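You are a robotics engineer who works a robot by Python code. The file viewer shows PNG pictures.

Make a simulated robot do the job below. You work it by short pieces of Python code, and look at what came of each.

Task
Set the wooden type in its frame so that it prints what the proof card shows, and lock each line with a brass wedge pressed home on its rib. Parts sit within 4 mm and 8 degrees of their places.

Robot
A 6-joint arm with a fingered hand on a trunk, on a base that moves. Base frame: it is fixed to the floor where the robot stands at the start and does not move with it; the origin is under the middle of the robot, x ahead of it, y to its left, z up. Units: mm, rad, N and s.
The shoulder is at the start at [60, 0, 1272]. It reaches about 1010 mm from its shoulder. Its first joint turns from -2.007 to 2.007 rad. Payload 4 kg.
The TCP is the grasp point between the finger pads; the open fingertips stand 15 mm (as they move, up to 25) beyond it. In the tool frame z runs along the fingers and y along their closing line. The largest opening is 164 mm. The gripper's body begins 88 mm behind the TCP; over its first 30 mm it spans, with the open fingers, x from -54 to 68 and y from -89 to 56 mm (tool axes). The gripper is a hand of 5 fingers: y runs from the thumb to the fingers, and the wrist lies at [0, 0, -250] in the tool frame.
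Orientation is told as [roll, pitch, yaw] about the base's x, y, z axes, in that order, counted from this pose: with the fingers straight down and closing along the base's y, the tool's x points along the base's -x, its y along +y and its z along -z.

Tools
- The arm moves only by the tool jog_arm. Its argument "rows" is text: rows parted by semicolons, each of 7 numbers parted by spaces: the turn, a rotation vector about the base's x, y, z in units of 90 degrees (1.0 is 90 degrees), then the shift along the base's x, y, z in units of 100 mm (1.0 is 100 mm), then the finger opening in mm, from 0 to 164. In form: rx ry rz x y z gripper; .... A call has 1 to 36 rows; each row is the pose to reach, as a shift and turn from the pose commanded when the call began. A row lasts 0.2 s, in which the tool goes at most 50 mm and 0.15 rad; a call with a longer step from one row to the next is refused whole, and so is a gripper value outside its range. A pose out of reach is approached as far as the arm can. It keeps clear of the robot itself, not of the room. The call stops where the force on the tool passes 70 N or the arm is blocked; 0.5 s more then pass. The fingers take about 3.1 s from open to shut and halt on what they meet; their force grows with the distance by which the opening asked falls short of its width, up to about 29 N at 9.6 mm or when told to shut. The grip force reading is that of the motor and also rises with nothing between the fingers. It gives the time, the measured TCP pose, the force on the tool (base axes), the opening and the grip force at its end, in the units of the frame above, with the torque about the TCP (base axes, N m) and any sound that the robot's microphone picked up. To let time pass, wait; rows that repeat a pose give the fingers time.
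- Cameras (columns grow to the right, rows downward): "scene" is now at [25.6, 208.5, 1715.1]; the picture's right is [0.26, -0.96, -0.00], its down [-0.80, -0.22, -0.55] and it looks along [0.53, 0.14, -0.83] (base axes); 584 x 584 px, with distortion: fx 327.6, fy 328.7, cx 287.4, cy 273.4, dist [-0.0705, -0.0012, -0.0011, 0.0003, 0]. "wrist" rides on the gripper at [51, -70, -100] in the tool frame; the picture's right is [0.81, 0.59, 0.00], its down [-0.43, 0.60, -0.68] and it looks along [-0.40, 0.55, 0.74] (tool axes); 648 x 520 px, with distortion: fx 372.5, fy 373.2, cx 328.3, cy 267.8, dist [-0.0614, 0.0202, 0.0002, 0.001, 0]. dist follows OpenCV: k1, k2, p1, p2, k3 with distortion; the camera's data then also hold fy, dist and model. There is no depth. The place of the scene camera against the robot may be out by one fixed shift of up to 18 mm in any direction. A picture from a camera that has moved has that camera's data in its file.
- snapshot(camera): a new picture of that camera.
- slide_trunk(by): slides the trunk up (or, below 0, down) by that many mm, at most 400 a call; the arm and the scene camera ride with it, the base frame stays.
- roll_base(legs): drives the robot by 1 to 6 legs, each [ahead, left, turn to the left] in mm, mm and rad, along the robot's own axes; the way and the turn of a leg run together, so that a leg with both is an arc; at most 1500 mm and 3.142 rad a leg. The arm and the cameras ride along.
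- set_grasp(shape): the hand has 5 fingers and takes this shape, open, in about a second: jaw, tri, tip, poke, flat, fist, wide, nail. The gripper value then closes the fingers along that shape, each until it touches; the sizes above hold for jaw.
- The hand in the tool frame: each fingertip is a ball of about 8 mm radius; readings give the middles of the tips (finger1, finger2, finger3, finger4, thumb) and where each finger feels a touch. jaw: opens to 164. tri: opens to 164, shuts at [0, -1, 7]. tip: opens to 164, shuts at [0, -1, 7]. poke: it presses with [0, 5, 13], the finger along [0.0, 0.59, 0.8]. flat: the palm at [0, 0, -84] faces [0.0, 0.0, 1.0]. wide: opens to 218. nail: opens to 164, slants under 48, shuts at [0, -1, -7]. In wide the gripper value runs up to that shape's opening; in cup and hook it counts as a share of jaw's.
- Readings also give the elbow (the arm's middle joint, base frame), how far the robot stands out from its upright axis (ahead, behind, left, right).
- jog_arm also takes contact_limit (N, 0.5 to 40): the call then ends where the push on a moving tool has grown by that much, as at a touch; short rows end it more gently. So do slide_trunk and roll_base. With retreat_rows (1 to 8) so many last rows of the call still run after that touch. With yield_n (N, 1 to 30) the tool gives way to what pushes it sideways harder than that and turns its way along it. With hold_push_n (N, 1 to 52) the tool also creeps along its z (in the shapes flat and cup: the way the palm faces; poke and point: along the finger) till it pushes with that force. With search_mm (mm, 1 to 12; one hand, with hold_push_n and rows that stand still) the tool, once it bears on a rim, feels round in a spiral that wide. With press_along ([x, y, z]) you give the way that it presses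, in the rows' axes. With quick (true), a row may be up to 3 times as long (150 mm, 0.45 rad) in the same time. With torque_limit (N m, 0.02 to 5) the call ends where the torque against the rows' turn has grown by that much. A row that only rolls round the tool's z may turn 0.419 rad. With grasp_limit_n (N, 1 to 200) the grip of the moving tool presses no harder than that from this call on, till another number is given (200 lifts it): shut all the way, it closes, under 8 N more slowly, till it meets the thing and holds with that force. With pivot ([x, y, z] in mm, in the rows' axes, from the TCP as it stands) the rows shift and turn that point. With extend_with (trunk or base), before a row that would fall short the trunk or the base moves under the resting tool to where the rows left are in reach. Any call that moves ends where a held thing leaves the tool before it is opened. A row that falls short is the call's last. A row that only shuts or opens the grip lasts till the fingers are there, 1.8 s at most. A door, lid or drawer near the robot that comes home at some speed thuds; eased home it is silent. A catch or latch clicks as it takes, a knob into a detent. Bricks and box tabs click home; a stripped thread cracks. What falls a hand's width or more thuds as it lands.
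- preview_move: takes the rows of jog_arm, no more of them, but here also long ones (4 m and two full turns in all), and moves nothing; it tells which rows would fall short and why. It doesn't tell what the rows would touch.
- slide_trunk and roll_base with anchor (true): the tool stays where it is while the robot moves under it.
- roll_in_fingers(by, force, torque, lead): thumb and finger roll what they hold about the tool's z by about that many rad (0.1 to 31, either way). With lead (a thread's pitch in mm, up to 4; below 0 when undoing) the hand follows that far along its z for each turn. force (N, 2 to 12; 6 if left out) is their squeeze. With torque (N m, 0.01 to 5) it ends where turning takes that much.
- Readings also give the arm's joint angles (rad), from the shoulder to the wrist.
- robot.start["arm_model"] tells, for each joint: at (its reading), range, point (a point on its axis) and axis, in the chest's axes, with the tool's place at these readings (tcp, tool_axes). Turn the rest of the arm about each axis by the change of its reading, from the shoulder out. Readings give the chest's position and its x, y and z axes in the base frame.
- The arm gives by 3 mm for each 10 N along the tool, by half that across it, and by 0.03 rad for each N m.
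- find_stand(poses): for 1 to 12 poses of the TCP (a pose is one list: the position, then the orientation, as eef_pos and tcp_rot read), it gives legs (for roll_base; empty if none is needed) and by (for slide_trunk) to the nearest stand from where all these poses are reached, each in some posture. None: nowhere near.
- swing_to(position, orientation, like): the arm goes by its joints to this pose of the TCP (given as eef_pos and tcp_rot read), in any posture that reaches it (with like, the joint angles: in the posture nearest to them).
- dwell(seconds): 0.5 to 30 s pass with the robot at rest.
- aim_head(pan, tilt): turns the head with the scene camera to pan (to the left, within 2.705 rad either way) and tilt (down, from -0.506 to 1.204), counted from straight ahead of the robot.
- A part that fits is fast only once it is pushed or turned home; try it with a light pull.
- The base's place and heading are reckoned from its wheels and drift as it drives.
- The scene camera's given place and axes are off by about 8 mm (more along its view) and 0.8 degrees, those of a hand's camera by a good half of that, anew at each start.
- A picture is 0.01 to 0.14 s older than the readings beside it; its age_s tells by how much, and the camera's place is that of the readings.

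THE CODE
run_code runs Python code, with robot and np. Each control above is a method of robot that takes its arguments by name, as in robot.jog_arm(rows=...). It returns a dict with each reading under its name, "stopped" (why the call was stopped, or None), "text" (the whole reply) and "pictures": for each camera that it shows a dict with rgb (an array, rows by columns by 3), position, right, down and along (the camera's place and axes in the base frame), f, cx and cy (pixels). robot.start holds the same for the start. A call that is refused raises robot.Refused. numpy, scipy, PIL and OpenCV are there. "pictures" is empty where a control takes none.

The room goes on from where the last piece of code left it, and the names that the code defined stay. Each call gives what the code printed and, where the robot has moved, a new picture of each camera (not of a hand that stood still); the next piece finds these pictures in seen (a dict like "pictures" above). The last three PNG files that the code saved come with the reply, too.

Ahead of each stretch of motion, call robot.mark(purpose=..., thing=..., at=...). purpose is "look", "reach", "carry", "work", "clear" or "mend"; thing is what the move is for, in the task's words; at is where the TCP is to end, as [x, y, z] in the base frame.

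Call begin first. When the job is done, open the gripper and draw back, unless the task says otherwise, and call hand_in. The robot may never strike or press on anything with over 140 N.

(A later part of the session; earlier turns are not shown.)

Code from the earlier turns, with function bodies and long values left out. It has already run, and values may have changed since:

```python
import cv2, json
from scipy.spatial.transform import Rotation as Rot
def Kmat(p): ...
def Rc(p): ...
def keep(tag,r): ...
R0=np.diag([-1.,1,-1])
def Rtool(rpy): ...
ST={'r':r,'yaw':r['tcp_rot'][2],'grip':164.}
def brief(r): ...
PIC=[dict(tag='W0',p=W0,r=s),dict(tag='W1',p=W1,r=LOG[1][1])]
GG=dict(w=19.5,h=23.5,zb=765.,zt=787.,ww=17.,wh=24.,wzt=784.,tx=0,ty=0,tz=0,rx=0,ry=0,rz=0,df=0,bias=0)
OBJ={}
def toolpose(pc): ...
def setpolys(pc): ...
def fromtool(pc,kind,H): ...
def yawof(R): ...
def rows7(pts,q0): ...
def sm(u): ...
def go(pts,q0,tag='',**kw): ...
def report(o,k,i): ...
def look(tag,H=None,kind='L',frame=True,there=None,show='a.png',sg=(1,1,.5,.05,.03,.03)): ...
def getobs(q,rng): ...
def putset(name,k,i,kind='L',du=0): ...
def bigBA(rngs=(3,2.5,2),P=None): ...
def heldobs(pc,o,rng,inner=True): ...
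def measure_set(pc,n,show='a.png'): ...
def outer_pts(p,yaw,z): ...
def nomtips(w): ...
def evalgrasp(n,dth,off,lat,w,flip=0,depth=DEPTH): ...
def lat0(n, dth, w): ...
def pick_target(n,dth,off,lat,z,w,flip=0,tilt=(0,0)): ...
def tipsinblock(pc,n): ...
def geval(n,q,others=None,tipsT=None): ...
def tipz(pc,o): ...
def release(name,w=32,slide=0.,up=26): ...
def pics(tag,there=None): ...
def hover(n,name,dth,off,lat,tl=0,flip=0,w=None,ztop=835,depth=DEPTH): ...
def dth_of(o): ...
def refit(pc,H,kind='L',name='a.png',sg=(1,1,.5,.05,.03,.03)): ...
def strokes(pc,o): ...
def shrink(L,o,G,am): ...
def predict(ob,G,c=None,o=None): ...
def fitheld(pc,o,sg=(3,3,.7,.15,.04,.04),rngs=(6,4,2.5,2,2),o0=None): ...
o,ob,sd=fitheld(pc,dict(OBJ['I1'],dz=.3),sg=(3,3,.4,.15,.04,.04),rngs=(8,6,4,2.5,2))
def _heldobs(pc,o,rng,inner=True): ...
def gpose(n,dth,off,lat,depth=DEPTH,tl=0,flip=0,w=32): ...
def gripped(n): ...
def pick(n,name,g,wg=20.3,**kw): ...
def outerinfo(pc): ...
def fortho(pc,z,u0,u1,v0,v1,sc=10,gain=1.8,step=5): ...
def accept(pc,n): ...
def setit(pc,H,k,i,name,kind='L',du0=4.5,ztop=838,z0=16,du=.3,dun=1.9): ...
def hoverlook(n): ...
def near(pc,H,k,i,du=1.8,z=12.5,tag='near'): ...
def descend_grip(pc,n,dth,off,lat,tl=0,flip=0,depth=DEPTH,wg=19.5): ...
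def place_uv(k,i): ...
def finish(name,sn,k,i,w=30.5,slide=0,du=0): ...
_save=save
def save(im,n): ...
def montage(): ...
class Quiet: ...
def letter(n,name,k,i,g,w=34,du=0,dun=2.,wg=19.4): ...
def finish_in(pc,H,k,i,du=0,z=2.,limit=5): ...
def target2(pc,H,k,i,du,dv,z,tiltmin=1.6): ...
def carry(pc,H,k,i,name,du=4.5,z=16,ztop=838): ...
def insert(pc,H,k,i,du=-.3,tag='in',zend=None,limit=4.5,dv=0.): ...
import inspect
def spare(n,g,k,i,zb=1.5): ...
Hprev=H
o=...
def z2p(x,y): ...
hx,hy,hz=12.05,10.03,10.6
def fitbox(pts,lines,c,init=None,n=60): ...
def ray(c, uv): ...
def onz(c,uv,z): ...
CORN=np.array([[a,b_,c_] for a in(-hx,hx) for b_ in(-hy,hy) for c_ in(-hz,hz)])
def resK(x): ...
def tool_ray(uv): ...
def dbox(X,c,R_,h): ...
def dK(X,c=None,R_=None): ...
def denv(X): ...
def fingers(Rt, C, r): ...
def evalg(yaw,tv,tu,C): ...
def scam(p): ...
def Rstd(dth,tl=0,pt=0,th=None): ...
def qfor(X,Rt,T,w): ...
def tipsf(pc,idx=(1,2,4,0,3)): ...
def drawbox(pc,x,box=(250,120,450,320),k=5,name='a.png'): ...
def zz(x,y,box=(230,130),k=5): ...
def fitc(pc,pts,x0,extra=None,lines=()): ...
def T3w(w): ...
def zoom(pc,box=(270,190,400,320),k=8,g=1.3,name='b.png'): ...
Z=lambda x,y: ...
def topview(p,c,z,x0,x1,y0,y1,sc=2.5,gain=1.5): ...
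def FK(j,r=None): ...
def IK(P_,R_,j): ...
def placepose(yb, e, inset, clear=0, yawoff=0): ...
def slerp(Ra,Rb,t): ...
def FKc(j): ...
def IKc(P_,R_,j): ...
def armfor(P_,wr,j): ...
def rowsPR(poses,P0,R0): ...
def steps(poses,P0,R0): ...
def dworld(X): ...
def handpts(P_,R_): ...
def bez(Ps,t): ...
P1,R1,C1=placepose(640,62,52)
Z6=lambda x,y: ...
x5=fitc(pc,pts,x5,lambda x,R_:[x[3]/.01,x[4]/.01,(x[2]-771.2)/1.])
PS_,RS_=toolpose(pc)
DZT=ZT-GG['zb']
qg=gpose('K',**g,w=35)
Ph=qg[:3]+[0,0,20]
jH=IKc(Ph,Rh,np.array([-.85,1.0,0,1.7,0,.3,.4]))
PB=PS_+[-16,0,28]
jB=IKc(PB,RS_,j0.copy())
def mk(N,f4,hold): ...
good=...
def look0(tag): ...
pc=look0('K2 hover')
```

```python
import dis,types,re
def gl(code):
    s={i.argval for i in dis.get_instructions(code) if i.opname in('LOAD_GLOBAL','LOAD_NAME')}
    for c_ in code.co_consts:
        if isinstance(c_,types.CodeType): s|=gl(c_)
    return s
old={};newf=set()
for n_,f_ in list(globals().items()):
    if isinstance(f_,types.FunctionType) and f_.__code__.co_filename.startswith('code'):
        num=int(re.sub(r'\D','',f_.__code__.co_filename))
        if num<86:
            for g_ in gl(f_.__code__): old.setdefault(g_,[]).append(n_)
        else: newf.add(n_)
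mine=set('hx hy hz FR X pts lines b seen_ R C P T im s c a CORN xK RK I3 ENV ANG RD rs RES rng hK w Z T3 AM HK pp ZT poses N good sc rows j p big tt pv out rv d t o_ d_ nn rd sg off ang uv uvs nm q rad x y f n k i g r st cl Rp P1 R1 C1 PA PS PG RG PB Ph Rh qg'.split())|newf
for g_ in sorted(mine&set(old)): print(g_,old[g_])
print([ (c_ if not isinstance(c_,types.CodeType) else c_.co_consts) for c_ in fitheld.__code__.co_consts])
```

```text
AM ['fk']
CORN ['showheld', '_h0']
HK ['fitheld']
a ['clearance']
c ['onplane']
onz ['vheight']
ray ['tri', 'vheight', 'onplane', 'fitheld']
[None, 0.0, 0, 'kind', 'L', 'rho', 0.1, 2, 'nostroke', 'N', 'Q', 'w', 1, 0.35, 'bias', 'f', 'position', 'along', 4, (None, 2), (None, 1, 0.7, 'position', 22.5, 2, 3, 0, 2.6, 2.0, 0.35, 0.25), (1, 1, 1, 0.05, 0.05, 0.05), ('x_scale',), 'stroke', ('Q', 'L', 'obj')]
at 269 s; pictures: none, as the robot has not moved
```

```python
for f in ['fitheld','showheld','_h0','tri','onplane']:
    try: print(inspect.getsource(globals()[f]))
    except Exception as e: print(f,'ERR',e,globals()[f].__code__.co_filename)
import linecache
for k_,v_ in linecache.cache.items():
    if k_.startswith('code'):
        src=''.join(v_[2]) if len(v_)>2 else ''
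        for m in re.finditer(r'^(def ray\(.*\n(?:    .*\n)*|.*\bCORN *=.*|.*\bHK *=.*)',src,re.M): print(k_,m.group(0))
```

```text
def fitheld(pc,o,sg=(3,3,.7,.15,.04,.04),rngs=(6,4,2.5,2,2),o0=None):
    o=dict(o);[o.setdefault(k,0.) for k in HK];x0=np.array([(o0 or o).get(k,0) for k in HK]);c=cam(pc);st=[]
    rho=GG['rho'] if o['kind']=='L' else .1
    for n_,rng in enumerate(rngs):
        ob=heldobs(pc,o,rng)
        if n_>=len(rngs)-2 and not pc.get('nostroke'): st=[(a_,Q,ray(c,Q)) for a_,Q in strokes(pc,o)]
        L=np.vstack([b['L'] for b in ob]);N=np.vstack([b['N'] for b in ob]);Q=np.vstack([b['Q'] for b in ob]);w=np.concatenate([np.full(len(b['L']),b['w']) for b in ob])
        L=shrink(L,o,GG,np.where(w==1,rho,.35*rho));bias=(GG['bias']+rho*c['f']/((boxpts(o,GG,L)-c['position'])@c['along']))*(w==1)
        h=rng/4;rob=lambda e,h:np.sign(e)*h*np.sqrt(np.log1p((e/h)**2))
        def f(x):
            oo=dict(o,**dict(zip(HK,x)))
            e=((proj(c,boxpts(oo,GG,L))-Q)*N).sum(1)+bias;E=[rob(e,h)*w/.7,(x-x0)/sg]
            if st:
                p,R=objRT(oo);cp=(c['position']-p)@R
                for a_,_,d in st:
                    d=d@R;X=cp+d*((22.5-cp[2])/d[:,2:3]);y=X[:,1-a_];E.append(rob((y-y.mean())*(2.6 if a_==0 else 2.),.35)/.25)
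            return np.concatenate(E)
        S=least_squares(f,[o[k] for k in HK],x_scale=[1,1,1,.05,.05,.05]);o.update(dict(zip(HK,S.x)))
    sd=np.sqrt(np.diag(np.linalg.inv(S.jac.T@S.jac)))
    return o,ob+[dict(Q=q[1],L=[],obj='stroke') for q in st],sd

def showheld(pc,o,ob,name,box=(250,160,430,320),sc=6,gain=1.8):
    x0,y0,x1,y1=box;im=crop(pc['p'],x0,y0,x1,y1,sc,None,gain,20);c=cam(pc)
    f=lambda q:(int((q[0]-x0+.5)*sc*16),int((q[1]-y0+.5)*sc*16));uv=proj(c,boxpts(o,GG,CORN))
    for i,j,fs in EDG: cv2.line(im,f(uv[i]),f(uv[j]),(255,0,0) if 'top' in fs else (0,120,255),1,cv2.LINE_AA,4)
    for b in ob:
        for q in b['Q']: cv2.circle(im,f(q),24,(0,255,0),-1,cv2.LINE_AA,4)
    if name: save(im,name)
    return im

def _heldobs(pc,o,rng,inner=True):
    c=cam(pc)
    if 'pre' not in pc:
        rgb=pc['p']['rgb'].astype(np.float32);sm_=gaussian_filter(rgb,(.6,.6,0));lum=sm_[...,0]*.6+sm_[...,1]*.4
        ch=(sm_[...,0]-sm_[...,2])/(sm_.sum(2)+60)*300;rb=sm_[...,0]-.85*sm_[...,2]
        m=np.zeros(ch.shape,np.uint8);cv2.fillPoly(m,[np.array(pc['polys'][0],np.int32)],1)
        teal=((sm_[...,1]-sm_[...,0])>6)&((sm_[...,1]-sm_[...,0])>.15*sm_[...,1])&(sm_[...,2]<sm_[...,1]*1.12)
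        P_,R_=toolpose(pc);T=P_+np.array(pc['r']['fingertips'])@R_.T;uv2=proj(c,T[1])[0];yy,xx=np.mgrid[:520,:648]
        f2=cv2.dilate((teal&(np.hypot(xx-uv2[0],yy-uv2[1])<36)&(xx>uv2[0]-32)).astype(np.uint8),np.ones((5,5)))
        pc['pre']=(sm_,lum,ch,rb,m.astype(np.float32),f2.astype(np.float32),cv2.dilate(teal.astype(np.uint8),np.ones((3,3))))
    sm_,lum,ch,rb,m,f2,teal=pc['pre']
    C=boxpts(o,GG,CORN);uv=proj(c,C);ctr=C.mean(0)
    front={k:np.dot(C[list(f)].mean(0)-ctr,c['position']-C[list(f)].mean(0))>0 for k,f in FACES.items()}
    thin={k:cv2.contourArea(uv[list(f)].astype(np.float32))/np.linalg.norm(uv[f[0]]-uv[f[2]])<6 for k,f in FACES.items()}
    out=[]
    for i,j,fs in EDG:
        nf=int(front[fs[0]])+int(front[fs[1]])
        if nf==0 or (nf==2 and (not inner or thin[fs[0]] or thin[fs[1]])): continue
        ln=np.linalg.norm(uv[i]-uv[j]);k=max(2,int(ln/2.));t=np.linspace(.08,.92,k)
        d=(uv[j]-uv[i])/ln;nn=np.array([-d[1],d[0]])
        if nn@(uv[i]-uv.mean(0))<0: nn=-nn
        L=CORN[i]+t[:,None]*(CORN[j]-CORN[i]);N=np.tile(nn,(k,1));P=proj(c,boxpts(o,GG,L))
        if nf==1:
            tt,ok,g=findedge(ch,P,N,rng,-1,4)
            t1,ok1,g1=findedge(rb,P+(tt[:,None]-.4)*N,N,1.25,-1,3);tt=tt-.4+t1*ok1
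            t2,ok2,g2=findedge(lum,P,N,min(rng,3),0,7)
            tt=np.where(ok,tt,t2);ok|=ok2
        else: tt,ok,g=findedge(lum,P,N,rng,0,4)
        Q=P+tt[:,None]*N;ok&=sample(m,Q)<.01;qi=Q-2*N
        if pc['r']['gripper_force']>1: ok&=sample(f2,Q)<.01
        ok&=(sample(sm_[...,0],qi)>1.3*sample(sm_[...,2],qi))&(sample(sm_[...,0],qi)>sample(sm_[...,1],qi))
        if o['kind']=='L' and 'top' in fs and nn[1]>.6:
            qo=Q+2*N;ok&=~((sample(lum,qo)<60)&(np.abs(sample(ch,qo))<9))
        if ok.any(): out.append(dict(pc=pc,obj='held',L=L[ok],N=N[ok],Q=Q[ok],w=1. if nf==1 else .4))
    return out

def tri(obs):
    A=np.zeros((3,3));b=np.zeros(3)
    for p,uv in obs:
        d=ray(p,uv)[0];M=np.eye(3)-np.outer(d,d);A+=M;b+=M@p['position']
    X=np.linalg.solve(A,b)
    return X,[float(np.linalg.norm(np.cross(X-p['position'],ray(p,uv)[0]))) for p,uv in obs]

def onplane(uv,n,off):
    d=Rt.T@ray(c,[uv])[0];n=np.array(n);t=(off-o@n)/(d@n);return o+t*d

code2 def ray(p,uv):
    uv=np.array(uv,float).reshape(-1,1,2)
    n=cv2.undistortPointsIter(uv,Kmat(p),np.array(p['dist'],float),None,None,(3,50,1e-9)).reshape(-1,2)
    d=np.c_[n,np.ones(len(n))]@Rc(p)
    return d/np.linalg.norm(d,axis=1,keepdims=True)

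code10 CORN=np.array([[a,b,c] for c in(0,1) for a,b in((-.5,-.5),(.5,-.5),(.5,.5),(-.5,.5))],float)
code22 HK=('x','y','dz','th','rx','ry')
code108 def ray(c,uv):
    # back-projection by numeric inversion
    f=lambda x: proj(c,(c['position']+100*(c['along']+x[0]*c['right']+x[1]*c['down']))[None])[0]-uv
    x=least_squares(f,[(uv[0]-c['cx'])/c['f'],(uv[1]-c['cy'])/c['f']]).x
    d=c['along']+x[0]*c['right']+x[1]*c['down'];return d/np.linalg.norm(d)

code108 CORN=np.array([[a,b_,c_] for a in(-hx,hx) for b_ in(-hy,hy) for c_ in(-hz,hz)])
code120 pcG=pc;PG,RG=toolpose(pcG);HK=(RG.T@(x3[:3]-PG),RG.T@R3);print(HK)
at 269 s; pictures: none, as the robot has not moved
```

```python
CB=CORN.copy()
for f_ in ('drawbox','fitc'): exec(inspect.getsource(globals()[f_]).replace('CORN','CB'),globals())
def ray(p,uv):
    uv=np.array(uv,float).reshape(-1,1,2)
    n=cv2.undistortPointsIter(uv,Kmat(p),np.array(p['dist'],float),None,None,(3,50,1e-9)).reshape(-1,2)
    d=np.c_[n,np.ones(len(n))]@Rc(p)
    return d/np.linalg.norm(d,axis=1,keepdims=True)
def onz(c,uv,z): d=ray(c,uv)[0];return c['position']+d*(z-c['position'][2])/d[2]
CORN=np.array([[a,b,c] for c in(0,1) for a,b in((-.5,-.5),(.5,-.5),(.5,.5),(-.5,.5))],float)
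HK=('x','y','dz','th','rx','ry')
pc=look0('K2 hover')
o,ob,sd=fitheld(pc,dict(OBJ['K'],dz=DZT+.7),sg=(4,4,1.0,.1,.002,.002),rngs=(10,7,4,2.5,2));print(o,sd)
x6=np.r_[o['x'],o['y'],GG['zb']+o['dz']+hz,0,0,o['th']];drawbox(pc,x6,box=(270,150,400,280),k=7);print(toolpose(pc)[0])
```

```text
Traceback (most recent call last):
  File "code134", line 12, in <module>
    o,ob,sd=fitheld(pc,dict(OBJ['K'],dz=DZT+.7),sg=(4,4,1.0,.1,.002,.002),rngs=(10,7,4,2.5,2));print(o,sd)
            ~~~~~~~^^^^^^^^^^^^^^^^^^^^^^^^^^^^^^^^^^^^^^^^^^^^^^^^^^^^^^^^^^^^^^^^^^^^^^^^^^^
  File "code57", line 8, in fitheld
    L=np.vstack([b['L'] for b in ob]);N=np.vstack([b['N'] for b in ob]);Q=np.vstack([b['Q'] for b in ob]);w=np.concatenate([np.full(len(b['L']),b['w']) for b in ob])
ValueError: need at least one array to concatenate
at 269 s; pictures: none, as the robot has not moved
```

```python
drawbox(pc,x5,box=(280,155,380,265),k=9,name='a.png');zoom(pc,(280,155,380,265),9,1.6,'b.png')
```

```text
at 269 s; pictures: a.png, b.png
```

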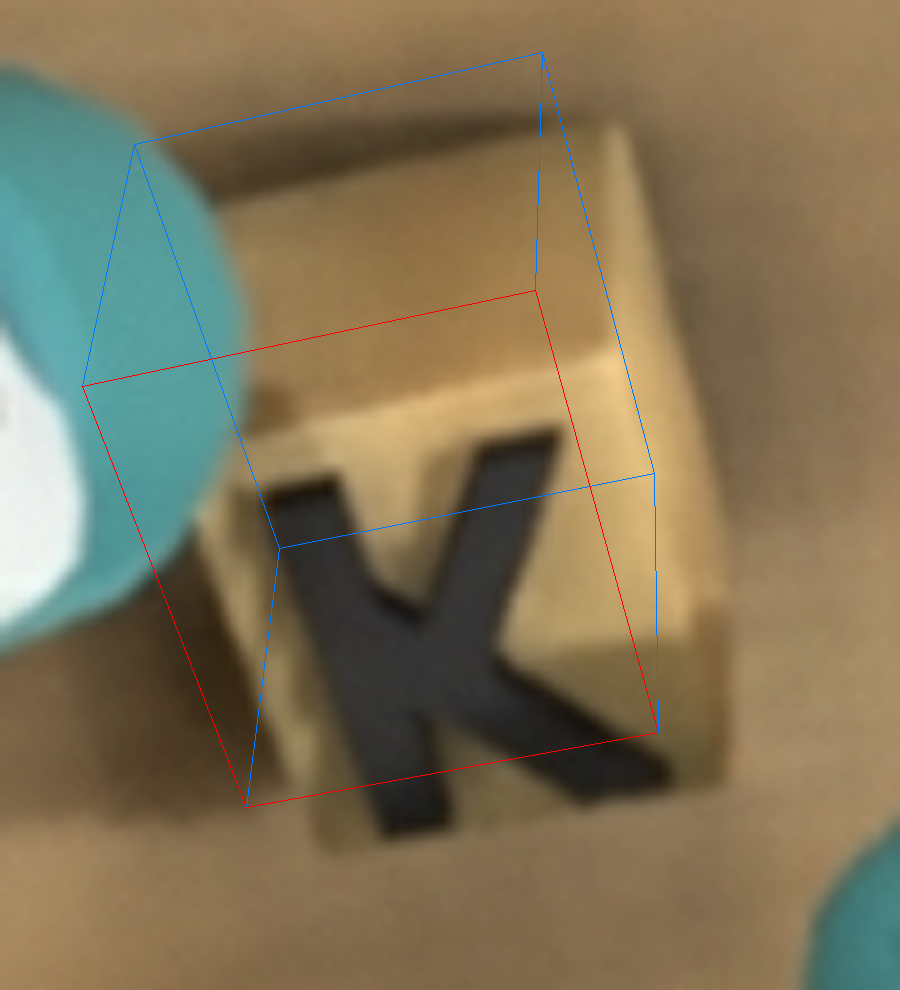

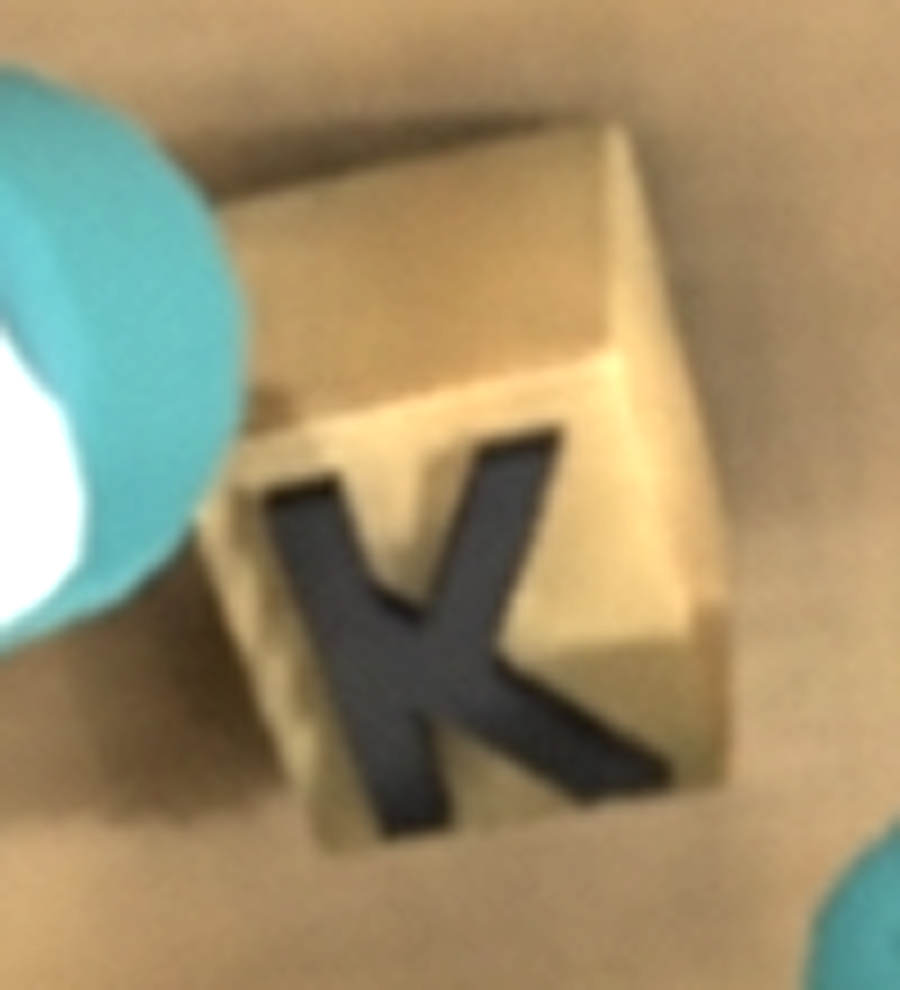

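```python
Z9=lambda x,y: zz(x,y,(280,155),9)
pts=[((-1,1,-1),Z9(621,114)),((-1,1,1),Z9(613,357)),((1,1,1),Z9(731,787)),((1,-1,1),Z9(319,861))]
lines=[((-1,-1,1),(1,-1,1),Z9(193,520)),((-1,-1,-1),(-1,1,-1),Z9(225,202)),((-1,-1,1),(-1,1,1),Z9(270,436)),((1,1,-1),(1,1,1),Z9(733,620))]
x6=fitc(pc,pts,x5,lambda x,R_:[x[3]/.005,x[4]/.005],lines);print(x6)
x6=fitc(pc,pts,x5,lambda x,R_:[x[3]/.005,x[4]/.005,(x[2]-771)/1.],lines);print(x6,toolpose(pc)[0])
```

```text
res [-0.9  0.1  0.8 -0.   0.5  0.3  0.9  0.5 -0.  -0.2  1.  -1.3  0.6  0.2]
centre [305.96 -68.5   -0.31]
[[ 1.   -0.01  0.  ]
 [ 0.01  1.   -0.  ]
 [-0.    0.    1.  ]]
[[ -1.    -1.    -1.   295.79 -80.42 -10.93]
 [ -1.    -1.     1.   295.72 -80.4   10.27]
 [ -1.     1.    -1.   315.85 -80.71 -10.87]
 [ -1.     1.     1.   315.78 -80.68  10.33]
 [  1.    -1.    -1.   296.13 -56.32 -10.95]
 [  1.    -1.     1.   296.07 -56.3   10.25]
 [  1.     1.    -1.   316.19 -56.61 -10.89]
 [  1.     1.     1.   316.12 -56.59  10.31]]
[518.46 641.75 770.75   0.     0.     0.07]
res [-0.9  0.1  0.8 -0.   0.5  0.3  0.8  0.6 -0.1 -0.1  1.  -1.2  0.6  0.2 -0.1]
centre [305.98 -68.57  -0.21]
[[ 1.   -0.01  0.  ]
 [ 0.01  1.   -0.  ]
 [-0.    0.    1.  ]]
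[[ -1.    -1.    -1.   295.81 -80.49 -10.83]
 [ -1.    -1.     1.   295.74 -80.46  10.37]
 [ -1.     1.    -1.   315.87 -80.77 -10.76]
 [ -1.     1.     1.   315.8  -80.75  10.44]
 [  1.    -1.    -1.   296.15 -56.39 -10.85]
 [  1.    -1.     1.   296.08 -56.37  10.35]
 [  1.     1.    -1.   316.21 -56.67 -10.79]
 [  1.     1.     1.   316.14 -56.65  10.41]]
[518.4  641.76 770.85   0.     0.     0.07] [516.08 640.88 803.15]
at 269 s; pictures: none, as the robot has not moved
```

```python
OBJ['K']=dict(kind='L',x=x6[0],y=x6[1],th=x6[5]);DZT=x6[2]-hz-GG['zb']
g=dict(dth=21,off=-.3,lat=2.2,tl=-2,depth=4.7-DZT,flip=0)
with Quiet():
    r=descend_grip(pc,'K',wg=19.8,**g)
pc=look0('K2 grip');print(r['fingertips'],toolpose(pc)[0])
drawbox(pc,x6,box=(270,180,380,300),k=8,name='a.png')
```

```text
with real tips (array([5.1 , 3.55, 5.19]), {}, {}, 774.4, 781.0)
t 269.9 pos [516.3, 644.7, 782.3] rot [-0.012, -0.035, -1.145] F [-0.5, 0.6, -0.4] w 34.3 gf 0.0 stop None
t 271.2 pos [516.0, 644.6, 782.4] rot [-0.012, -0.035, -1.145] F [-0.6, 0.4, 0.1] w 24.3 gf 11.5 stop None
    touch: [-, [4.9, 10.1, 5.6], [-10.3, 10.9, 6.4], -, [-2.2, -12.0, 5.3]]
[[101.5, -32.6, -0.1], [10.6, 13.2, 4.1], [-11.2, 15.2, 7.4], [-102.7, -33.3, -2.6], [-0.2, -17.4, 5.8]] [516.99 644.53 781.29]
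at 271 s; pictures: scene, wrist, a.png
```

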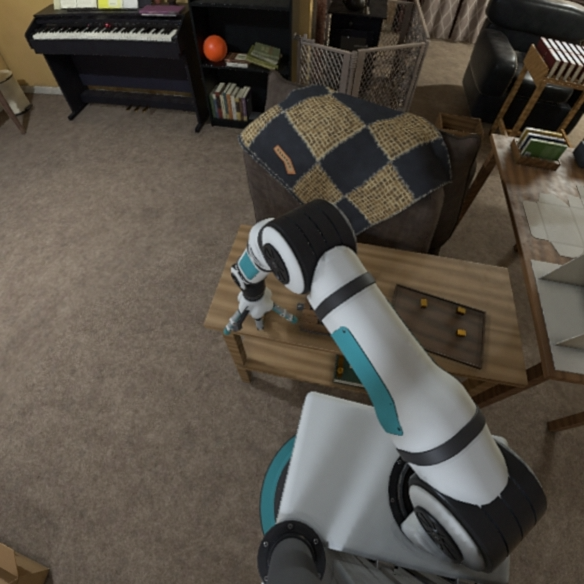

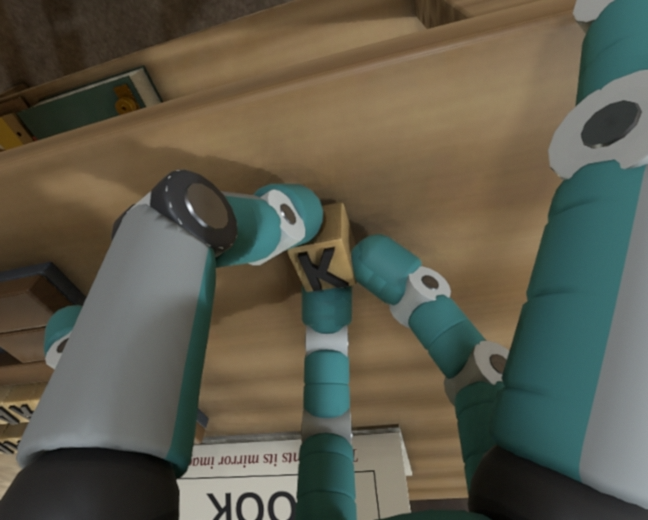

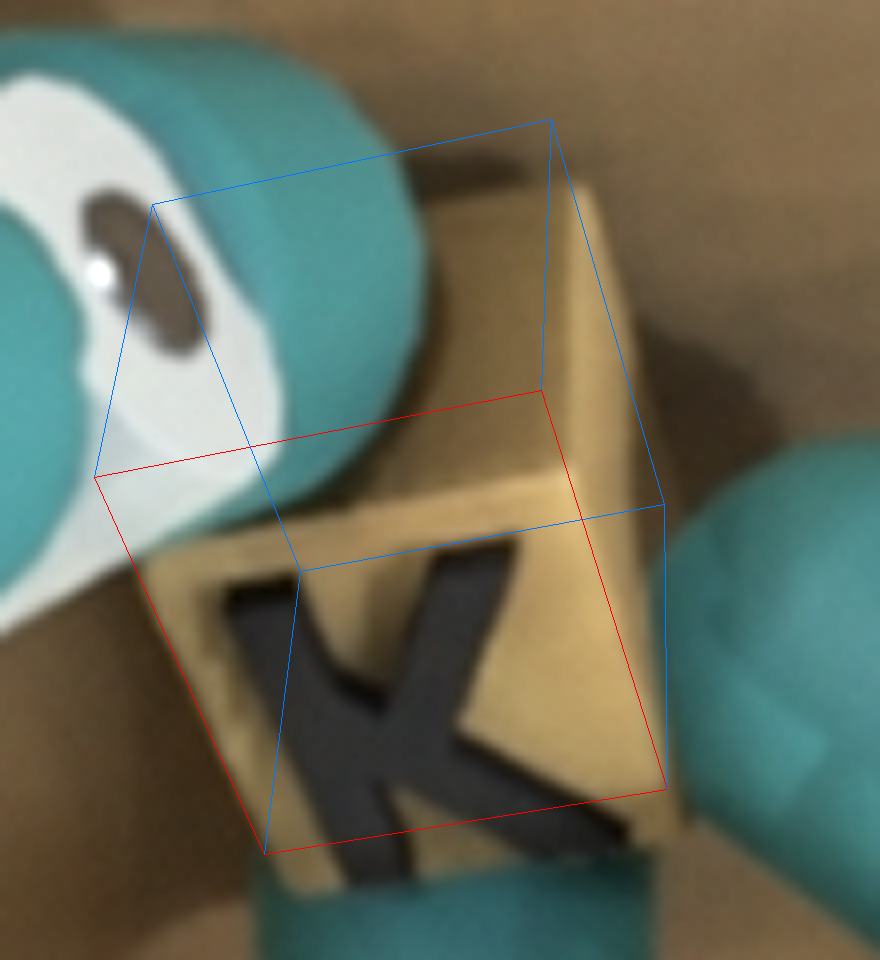

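```python
Z8=lambda x,y: zz(x,y,(270,180),8)
pts=[((-1,1,-1),Z8(589,179)),((-1,1,1),Z8(570,468)),((1,1,1),Z8(684,836)),((1,-1,1),Z8(293,903))]
lines=[((-1,-1,1),(1,-1,1),Z8(130,580)),((-1,-1,-1),(-1,1,-1),Z8(430,203)),((-1,-1,1),(-1,1,1),Z8(250,528))]
x7=fitc(pc,pts,x6,lambda x,R_:[x[3]/.03,x[4]/.03,(x[2]-770.9)/1.],lines);print(x7)
P_,R_=toolpose(pc);R7=Rot.from_rotvec(x7[3:]).as_matrix();H=(R_.T@(x7[:3]-R7@[0,0,hz]-P_),R_.T@R7);print(H[0],Hprev[0]);print(H[1],Hprev[1])
print('tips',(P_+np.array(pc['r']['fingertips'])[[1,2,4]]@R_.T-x7[:3])@R7+[0,0,hz])
pc['held']=fromtool(pc,'L',H);print(tipz(pc,pc['held']))
```

```text
res [-1.8 -0.5 -0.6  0.4  1.   1.5 -0.4 -0.7  1.8 -0.6  0.6  0.8  1.3  0.7]
centre [306.56 -65.67   0.52]
[[ 1.   -0.01  0.04]
 [ 0.01  1.   -0.02]
 [-0.04  0.03  1.  ]]
[[ -1.    -1.    -1.   296.63 -77.97  -9.87]
 [ -1.    -1.     1.   296.1  -77.18  11.31]
 [ -1.     1.    -1.   316.68 -78.24  -9.36]
 [ -1.     1.     1.   316.15 -77.44  11.82]
 [  1.    -1.    -1.   296.97 -53.89 -10.77]
 [  1.    -1.     1.   296.45 -53.1   10.41]
 [  1.     1.    -1.   317.03 -54.16 -10.26]
 [  1.     1.     1.   316.5  -53.36  10.92]]
[521.27 642.5  771.58   0.02   0.04   0.07]
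[-2.47  3.04 20.37] [-1.46  1.67 22.27]
[[-0.35  0.93 -0.07]
 [ 0.94  0.35  0.01]
 [ 0.04 -0.06 -1.  ]] [[-0.41  0.91 -0.04]
 [ 0.91  0.41 -0.05]
 [-0.03 -0.06 -1.  ]]
tips [[  4.31  16.83  15.39]
 [ 13.94  -3.03  13.74]
 [-20.48  -4.13  14.09]]
[15.39 13.74 14.09]
at 271 s; pictures: none, as the robot has not moved
```

```python
with Quiet():
    r=carry(pc,H,2,3,'type K',du=4,ztop=838,z=17)
    pc,o,H=look('K2 over',H,'L',show='a.png',sg=(1.3,1.3,.8,.07,.04,.04));d=report(o,2,3)
print(tipz(pc,o))
montage()
```

```text
t 273.0 pos [527.6, 555.2, 840.5] rot [-0.001, -0.053, -1.13] F [0.2, 0.1, -0.4] w 20.9 gf 13.2 stop stopped in row 7: the held thing left the tool; the commanded pose is now the measured one
    stopped in row 7: the held thing left the tool; the commanded pose is now the measured one
Traceback (most recent call last):
  File "code139", line 3, in <module>
    pc,o,H=look('K2 over',H,'L',show='a.png',sg=(1.3,1.3,.8,.07,.04,.04));d=report(o,2,3)
           ~~~~^^^^^^^^^^^^^^^^^^^^^^^^^^^^^^^^^^^^^^^^^^^^^^^^^^^^^^^^^^
  File "code33", line 12, in look
    o,ob,sd=fitheld(pc,fromtool(pc,kind,H),sg=sg,rngs=(4,2.5,2));pc['held']=o;H=pheld(pc,o,sd)
            ~~~~~~~^^^^^^^^^^^^^^^^^^^^^^^^^^^^^^^^^^^^^^^^^^^^^
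  File "code57", line 8, in fitheld
    L=np.vstack([b['L'] for b in ob]);N=np.vstack([b['N'] for b in ob]);Q=np.vstack([b['Q'] for b in ob]);w=np.concatenate([np.full(len(b['L']),b['w']) for b in ob])
ValueError: need at least one array to concatenate
at 273 s; pictures: scene, wrist
```

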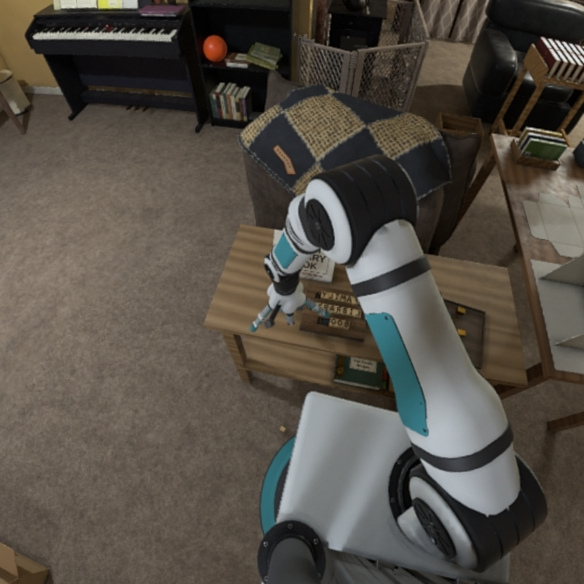

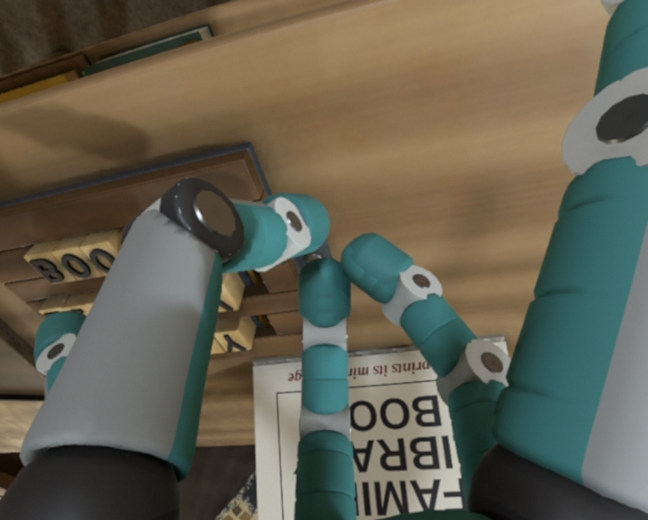

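```python
print(ST['r']['text'])
sc=robot.snapshot(camera='scene')['pictures']['scene']
im=sc['rgb'][398:458,253:333];_save(cv2.resize(im,None,fx=12,fy=12,interpolation=cv2.INTER_CUBIC),'a.png')
g_=sc['rgb'][420:437,275:292].astype(float);m_=np.clip(g_[...,0]-g_[...,2]-35,0,None);yy,xx=np.mgrid[420:437,275:292];uvK=np.array([(m_*xx).sum(),(m_*yy).sum()])/m_.sum();print(uvK,onz(sc,uvK,12),sc['position'])
_save(topview(sc,sc,0,-400,900,-300,1100,sc=.8,gain=1.2),'b.png')
```

```text
t: 273.0
eef_pos: [527.6, 555.2, 840.5]
tcp_rot: [-0.001, -0.053, -1.13]
force: [0.2, 0.1, -0.4]
wrist_torque: [0.01, -0.01, 0.03]
width: 20.9
gripper_force: 13.2
shape: tip
fingertips: [[108.7, -35.0, -7.3], [7.8, 12.4, 3.4], [-6.6, 10.4, 4.0], [-109.0, -35.1, -6.8], [0.0, -13.0, 2.6]]
joint angles: [-0.717, 0.946, 0.0, 1.785, -0.12, 0.424, 0.386]
elbow: [369.7, 433.9, 1450.2]
joints allow a turn about the tool's z of: [2.618, -3.316]
trunk travel left (down, up): [-800.0, 190.0]
robot x, y, heading: [76.4, 231.9, 0.002]
stands out: [508.0, 340.0, 420.0, 321.0]
chest position: [80.0, 236.1, 1271.6]
chest axes: [[1.0, -0.003, -0.0012], [0.003, 1.0, -0.003], [0.0012, 0.003, 1.0]]
head pan, tilt: [0.265, 0.984]
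heard: thud
stopped in row 7: the held thing left the tool; the commanded pose is now the measured one
[282.   428.66] [323.67 527.87  12.  ] [ 104.1  445.1 1714.6]
at 273 s; pictures: a.png, b.png
```

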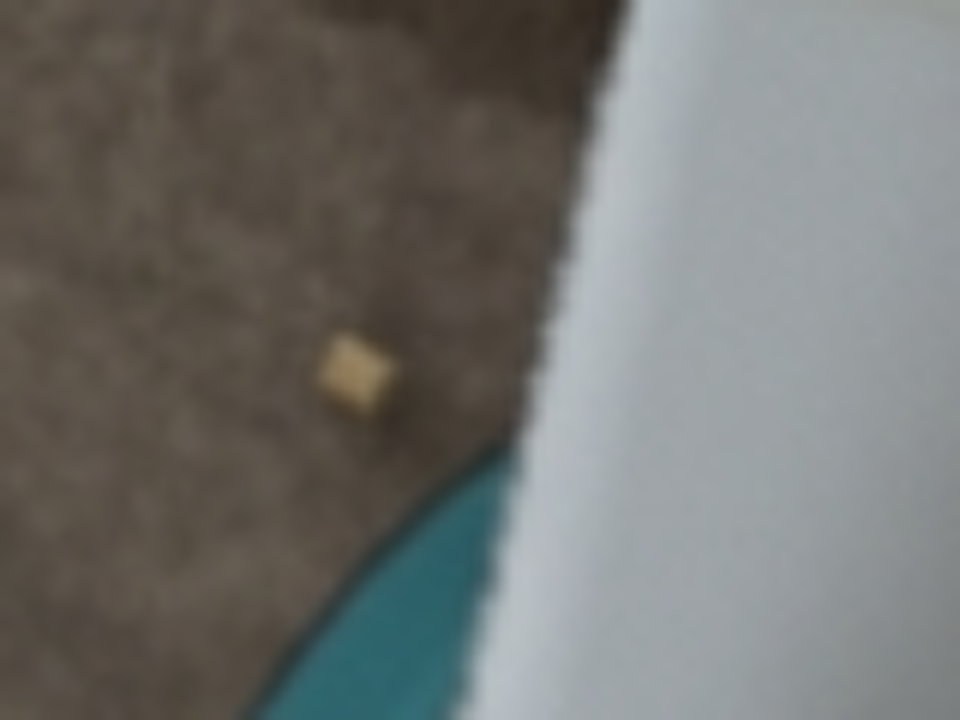

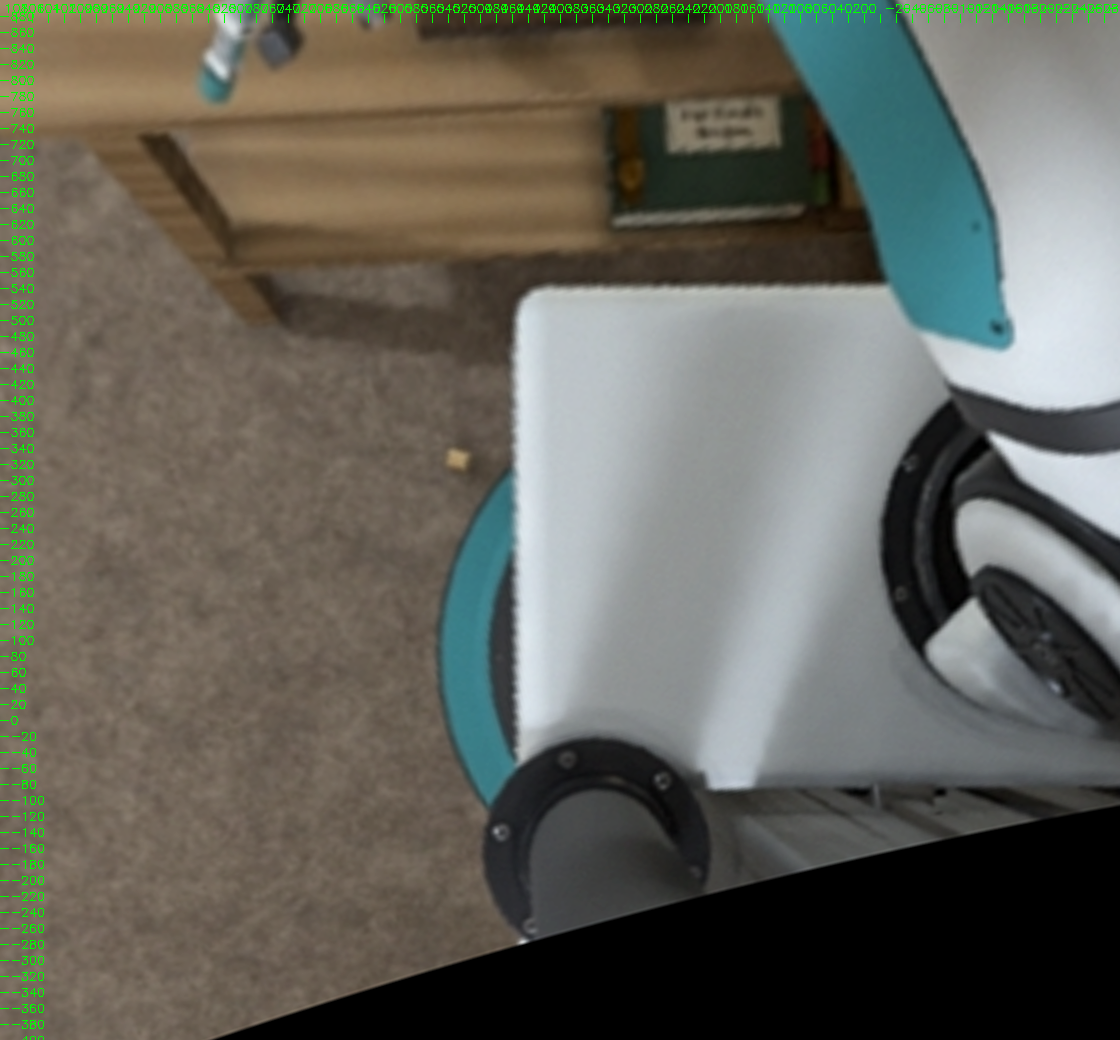

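```python
pcg=[p_ for p_ in PIC if p_['tag']=='K2 grip'][-1]
_go=go;_mark=robot.mark
def go(pts,q0,tag='',**kw): print(rows7(pts,q0).replace(';','\n'));return None
class _R:
    def mark(self,**k): pass
_robot=robot;robot=_R()
try: carry(pcg,H,2,3,'type K',du=4,ztop=838,z=17)
finally: robot=_robot;go=_go
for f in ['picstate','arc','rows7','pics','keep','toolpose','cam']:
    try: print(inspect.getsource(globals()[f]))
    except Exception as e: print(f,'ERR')
print(robot.find_stand(poses=[[324,528,22,0,0,-1.1],[324,528,200,0,0,-1.1]]))
```

```text
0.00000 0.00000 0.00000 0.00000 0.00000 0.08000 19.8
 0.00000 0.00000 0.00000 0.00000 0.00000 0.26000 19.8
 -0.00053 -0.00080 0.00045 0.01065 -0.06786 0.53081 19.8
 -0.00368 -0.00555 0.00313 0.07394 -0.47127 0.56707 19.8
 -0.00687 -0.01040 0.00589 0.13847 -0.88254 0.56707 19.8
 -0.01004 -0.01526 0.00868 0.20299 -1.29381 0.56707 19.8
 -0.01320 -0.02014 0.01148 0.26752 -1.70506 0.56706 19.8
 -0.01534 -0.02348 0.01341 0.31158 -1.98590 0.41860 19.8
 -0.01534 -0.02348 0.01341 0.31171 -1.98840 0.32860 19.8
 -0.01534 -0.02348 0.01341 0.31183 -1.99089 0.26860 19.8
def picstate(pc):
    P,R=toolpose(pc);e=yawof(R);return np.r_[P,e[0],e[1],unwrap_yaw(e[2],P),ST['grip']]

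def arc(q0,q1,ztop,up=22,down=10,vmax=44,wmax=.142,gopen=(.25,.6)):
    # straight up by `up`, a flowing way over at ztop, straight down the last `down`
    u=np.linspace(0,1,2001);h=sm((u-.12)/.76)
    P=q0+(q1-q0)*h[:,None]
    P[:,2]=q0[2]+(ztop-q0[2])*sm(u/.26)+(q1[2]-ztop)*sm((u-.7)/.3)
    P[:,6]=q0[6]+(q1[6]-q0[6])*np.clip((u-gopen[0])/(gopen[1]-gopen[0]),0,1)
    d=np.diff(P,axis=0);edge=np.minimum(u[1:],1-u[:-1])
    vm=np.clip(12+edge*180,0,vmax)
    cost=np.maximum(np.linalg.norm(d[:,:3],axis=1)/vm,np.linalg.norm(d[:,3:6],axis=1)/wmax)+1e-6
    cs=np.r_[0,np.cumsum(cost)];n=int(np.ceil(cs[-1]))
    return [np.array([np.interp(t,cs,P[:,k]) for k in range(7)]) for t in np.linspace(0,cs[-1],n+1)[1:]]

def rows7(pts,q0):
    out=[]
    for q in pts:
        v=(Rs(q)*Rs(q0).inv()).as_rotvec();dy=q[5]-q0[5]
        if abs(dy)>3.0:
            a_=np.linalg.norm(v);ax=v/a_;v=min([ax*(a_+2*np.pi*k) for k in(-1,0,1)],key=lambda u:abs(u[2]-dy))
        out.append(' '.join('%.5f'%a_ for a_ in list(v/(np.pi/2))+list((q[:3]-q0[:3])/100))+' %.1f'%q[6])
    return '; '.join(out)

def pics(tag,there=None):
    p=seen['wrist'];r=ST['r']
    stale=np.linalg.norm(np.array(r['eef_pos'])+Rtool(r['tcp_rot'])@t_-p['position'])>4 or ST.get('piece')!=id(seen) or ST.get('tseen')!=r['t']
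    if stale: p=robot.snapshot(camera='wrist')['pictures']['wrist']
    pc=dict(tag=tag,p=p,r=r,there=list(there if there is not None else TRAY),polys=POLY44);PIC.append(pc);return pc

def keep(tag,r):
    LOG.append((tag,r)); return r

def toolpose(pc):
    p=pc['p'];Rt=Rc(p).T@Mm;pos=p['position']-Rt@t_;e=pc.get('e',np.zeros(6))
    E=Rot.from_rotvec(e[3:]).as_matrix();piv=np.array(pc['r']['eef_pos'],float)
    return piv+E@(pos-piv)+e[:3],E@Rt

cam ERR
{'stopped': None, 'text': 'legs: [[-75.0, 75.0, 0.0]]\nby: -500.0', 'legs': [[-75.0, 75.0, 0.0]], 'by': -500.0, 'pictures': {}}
at 273 s; pictures: scene, wrist
```

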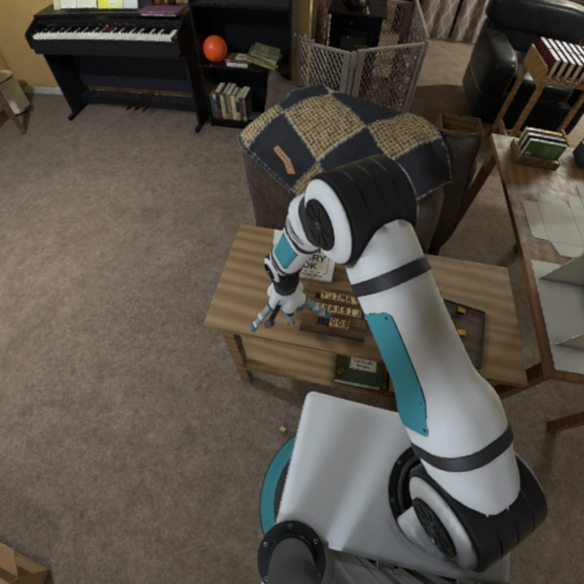

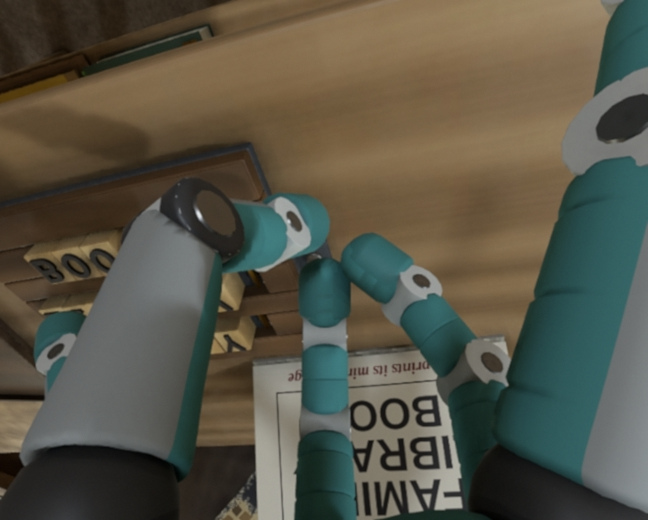

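```python
r0=ST['r'];j0=np.array(r0['joint angles'])
def IKs(P_,R_,j,db,by):
    return IK(np.array(P_)-[db[0],db[1],by],R_,j)
for db in ((-60,-150),(-70,-200),(-76,-232)):
    for by in (-600,-700,-780):
        for z in (22,120):
            jj=IKs([324,528,z],Rstd(21),np.array([-.9,1.0,0,1.8,0,.4,.4]),db,by);print(db,by,z,jj[[0,1,3,4,5,6]])
```

```text
(-60, -150) -600 22 [-1.07  1.52  1.33  0.    0.29  0.64]
(-60, -150) -600 120 [-1.07  1.25  1.58  0.    0.3   0.64]
(-60, -150) -700 22 [-1.07  1.25  1.58  0.    0.31  0.64]
(-60, -150) -700 120 [-1.07  1.    1.76  0.    0.39  0.64]
(-60, -150) -780 22 [-1.07  1.04  1.73  0.    0.37  0.64]
(-60, -150) -780 120 [-1.07  0.8   1.85  0.    0.49  0.64]
(-70, -200) -600 22 [-1.1   1.59  1.12  0.    0.43  0.67]
(-70, -200) -600 120 [-1.1   1.32  1.39  0.    0.43  0.67]
(-70, -200) -700 22 [-1.1   1.31  1.4   0.    0.43  0.67]
(-70, -200) -700 120 [-1.1   1.07  1.58  0.    0.5   0.67]
(-70, -200) -780 22 [-1.1   1.11  1.55  0.    0.48  0.67]
(-70, -200) -780 120 [-1.1   0.88  1.67  0.    0.59  0.67]
(-76, -232) -600 22 [-1.11  1.66  0.95  0.    0.53  0.69]
(-76, -232) -600 120 [-1.11  1.37  1.26  0.    0.51  0.69]
(-76, -232) -700 22 [-1.11  1.37  1.26  0.    0.51  0.69]
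(-76, -232) -700 120 [-1.11  1.12  1.45  0.    0.57  0.69]
(-76, -232) -780 22 [-1.11  1.16  1.42  0.    0.56  0.69]
(-76, -232) -780 120 [-1.11  0.94  1.54  0.    0.66  0.69]
at 273 s; pictures: none, as the robot has not moved
```

```python
robot.mark(purpose='mend',thing='type K',at=[324,528,25])
HOME=np.array(ST['r']['robot x, y, heading'])
r=robot.roll_base(legs=[[-60,-150,0]]);ST['r']=r;print(r['stopped'],r['robot x, y, heading'],r['eef_pos'])
if not r['stopped']:
    P0=np.array(r['eef_pos']);R0=Rtool(r['tcp_rot']);R1=Rstd(21);P1=np.array([322,528,850.])
    poses=[(P0+(P1-P0)*s,slerp(R0,R1,s),40) for s in (.06,.22,.44,.66,.85,.96,1)];print(steps(poses,P0,R0))
    r=robot.jog_arm(rows=rowsPR(poses,P0,R0));ST['r']=r;ST['grip']=40;brief(r)
```

```text
None [19.2, 85.9, -0.007] [466.0, 403.9, 839.6]
(np.float64(41.88384590746176), np.float64(0.25361381437030617))
Traceback (most recent call last):
  File "code143", line 7, in <module>
    r=robot.jog_arm(rows=rowsPR(poses,P0,R0));ST['r']=r;ST['grip']=40;brief(r)
Refused: row 2 steps farther than a row can; nothing moved
at 275 s; pictures: scene, wrist
```

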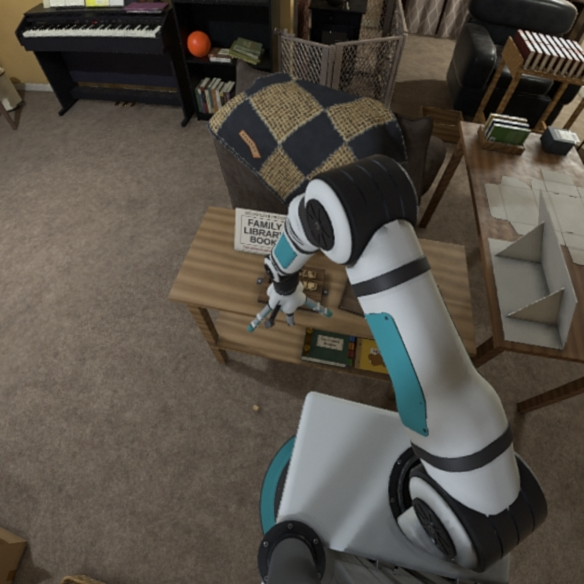

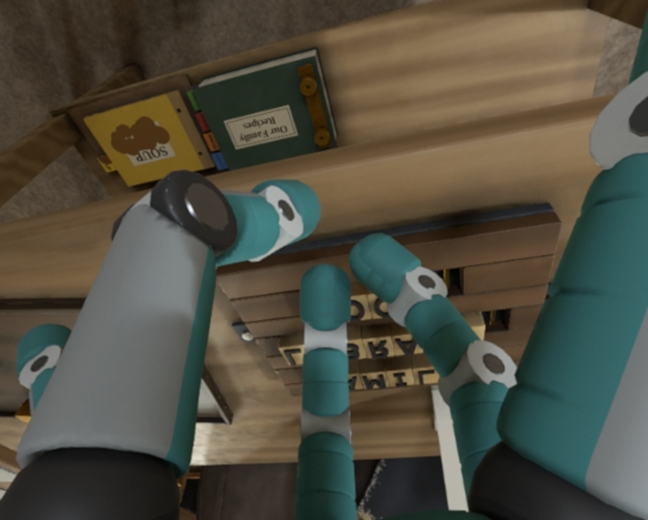

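```python
print(ST['r']['text']);print(R0,R1,yawof(R0),yawof(R1))
```

```text
t: 275.1
eef_pos: [466.0, 403.9, 839.6]
tcp_rot: [0.001, -0.052, -1.133]
force: [-0.3, -0.3, -0.1]
wrist_torque: [0.01, -0.01, 0.0]
width: 20.8
gripper_force: 0.1
shape: tip
fingertips: [[112.0, -36.0, -10.3], [9.9, 14.4, 6.5], [-11.0, 14.3, 5.7], [-112.1, -36.3, -10.3], [-0.4, -17.7, 5.9]]
joint angles: [-0.717, 0.946, 0.0, 1.785, -0.12, 0.424, 0.384]
elbow: [309.4, 283.5, 1448.3]
trunk travel left (down, up): [-800.0, 190.0]
robot x, y, heading: [19.2, 85.9, -0.007]
stands out: [510.0, 337.0, 423.0, 308.0]
chest position: [17.1, 85.1, 1271.7]
chest axes: [[1.0, -0.0048, -0.0012], [0.0048, 1.0, -0.002], [0.0012, 0.002, 1.0]]
head pan, tilt: [0.265, 0.984]
[[-0.42  0.91  0.02]
 [ 0.9   0.42 -0.05]
 [-0.05  0.   -1.  ]] [[ 0.65  0.76 -0.03]
 [ 0.75 -0.66 -0.04]
 [-0.05  0.   -1.  ]] [-0.05 -0.07  0.  ] [-0.05 -0.07 -1.15]
at 275 s; pictures: none, as the robot has not moved
```

```python
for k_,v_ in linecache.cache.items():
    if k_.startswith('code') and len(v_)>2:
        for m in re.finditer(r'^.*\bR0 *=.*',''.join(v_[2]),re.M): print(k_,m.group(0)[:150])
R0=np.diag([-1.,1,-1])
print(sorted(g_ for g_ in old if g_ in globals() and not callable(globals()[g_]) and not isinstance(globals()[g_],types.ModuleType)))
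print(yawof(Rtool([.1,.2,.3])),Rstd(21),Rtool(ST['r']['tcp_rot']))
```

```text
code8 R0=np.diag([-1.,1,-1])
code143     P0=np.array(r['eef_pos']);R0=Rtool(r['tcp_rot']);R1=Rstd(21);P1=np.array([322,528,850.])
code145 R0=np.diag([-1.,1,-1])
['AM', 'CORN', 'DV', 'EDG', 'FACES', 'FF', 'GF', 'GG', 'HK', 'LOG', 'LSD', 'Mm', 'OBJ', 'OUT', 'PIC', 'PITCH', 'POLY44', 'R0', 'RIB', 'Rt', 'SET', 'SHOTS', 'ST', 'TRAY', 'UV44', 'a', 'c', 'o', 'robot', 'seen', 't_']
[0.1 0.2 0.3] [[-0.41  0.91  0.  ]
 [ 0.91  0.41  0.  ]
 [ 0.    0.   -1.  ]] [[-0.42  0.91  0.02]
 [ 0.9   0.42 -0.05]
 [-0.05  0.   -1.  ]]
at 275 s; pictures: none, as the robot has not moved
```

```python
def flow(P1,R1,w,ss=None,**kw):
    r=ST['r'];Pa=np.array(r['eef_pos'],float);Ra=Rtool(r['tcp_rot']);P1=np.array(P1,float)
    n=int(max(np.linalg.norm(P1-Pa)/30,np.linalg.norm(Rot.from_matrix(R1@Ra.T).as_rotvec())/.09,2))+1
    poses=[(Pa+(P1-Pa)*s,slerp(Ra,R1,s),w) for s in sm(np.arange(1,n+1)/n)]
    r=robot.jog_arm(rows=rowsPR(poses,Pa,Ra),**kw);ST['r']=r;ST['grip']=w;brief(r);return r
with Quiet():
    r=flow([322,528,850],Rstd(21),40)
    if not r['stopped']:
        for by in (-380,-340):
            r=robot.slide_trunk(by=by);ST['r']=r;brief(r)
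            if r['stopped']: break
print(r['text'])
```

```text
t 277.1 pos [319.9, 528.6, 853.0] rot [0.002, -0.005, -1.151] F [-1.1, 0.7, -0.3] w 39.9 gf 0.0 stop None
t 282.0 pos [319.7, 528.1, 472.4] rot [0.002, -0.003, -1.151] F [0.7, -0.7, 0.1] w 39.9 gf 0.1 stop None
t 286.6 pos [320.0, 527.8, 133.1] rot [0.002, -0.003, -1.151] F [0.2, 0.6, 1.1] w 39.9 gf 0.1 stop None
t: 286.6
eef_pos: [320.0, 527.8, 133.1]
tcp_rot: [0.002, -0.003, -1.151]
force: [0.2, 0.6, 1.1]
wrist_torque: [-0.01, 0.01, -0.03]
width: 39.9
gripper_force: 0.1
shape: tip
fingertips: [[112.0, -36.0, -10.3], [16.4, 22.2, 7.1], [-16.1, 23.5, 6.8], [-112.1, -36.3, -10.3], [0.2, -26.6, 5.7]]
joint angles: [-1.075, 0.92, 0.0, 1.796, -0.009, 0.426, 0.658]
elbow: [221.7, 349.6, 735.3]
trunk travel left (down, up): [-80.0, 910.0]
robot x, y, heading: [19.2, 85.8, -0.007]
stands out: [372.0, 337.0, 547.0, 308.0]
chest position: [16.1, 84.4, 553.7]
chest axes: [[1.0, -0.0048, -0.0007], [0.0048, 1.0, -0.0028], [0.0007, 0.0028, 1.0]]
head pan, tilt: [0.265, 0.984]
at 287 s; pictures: scene, wrist
```

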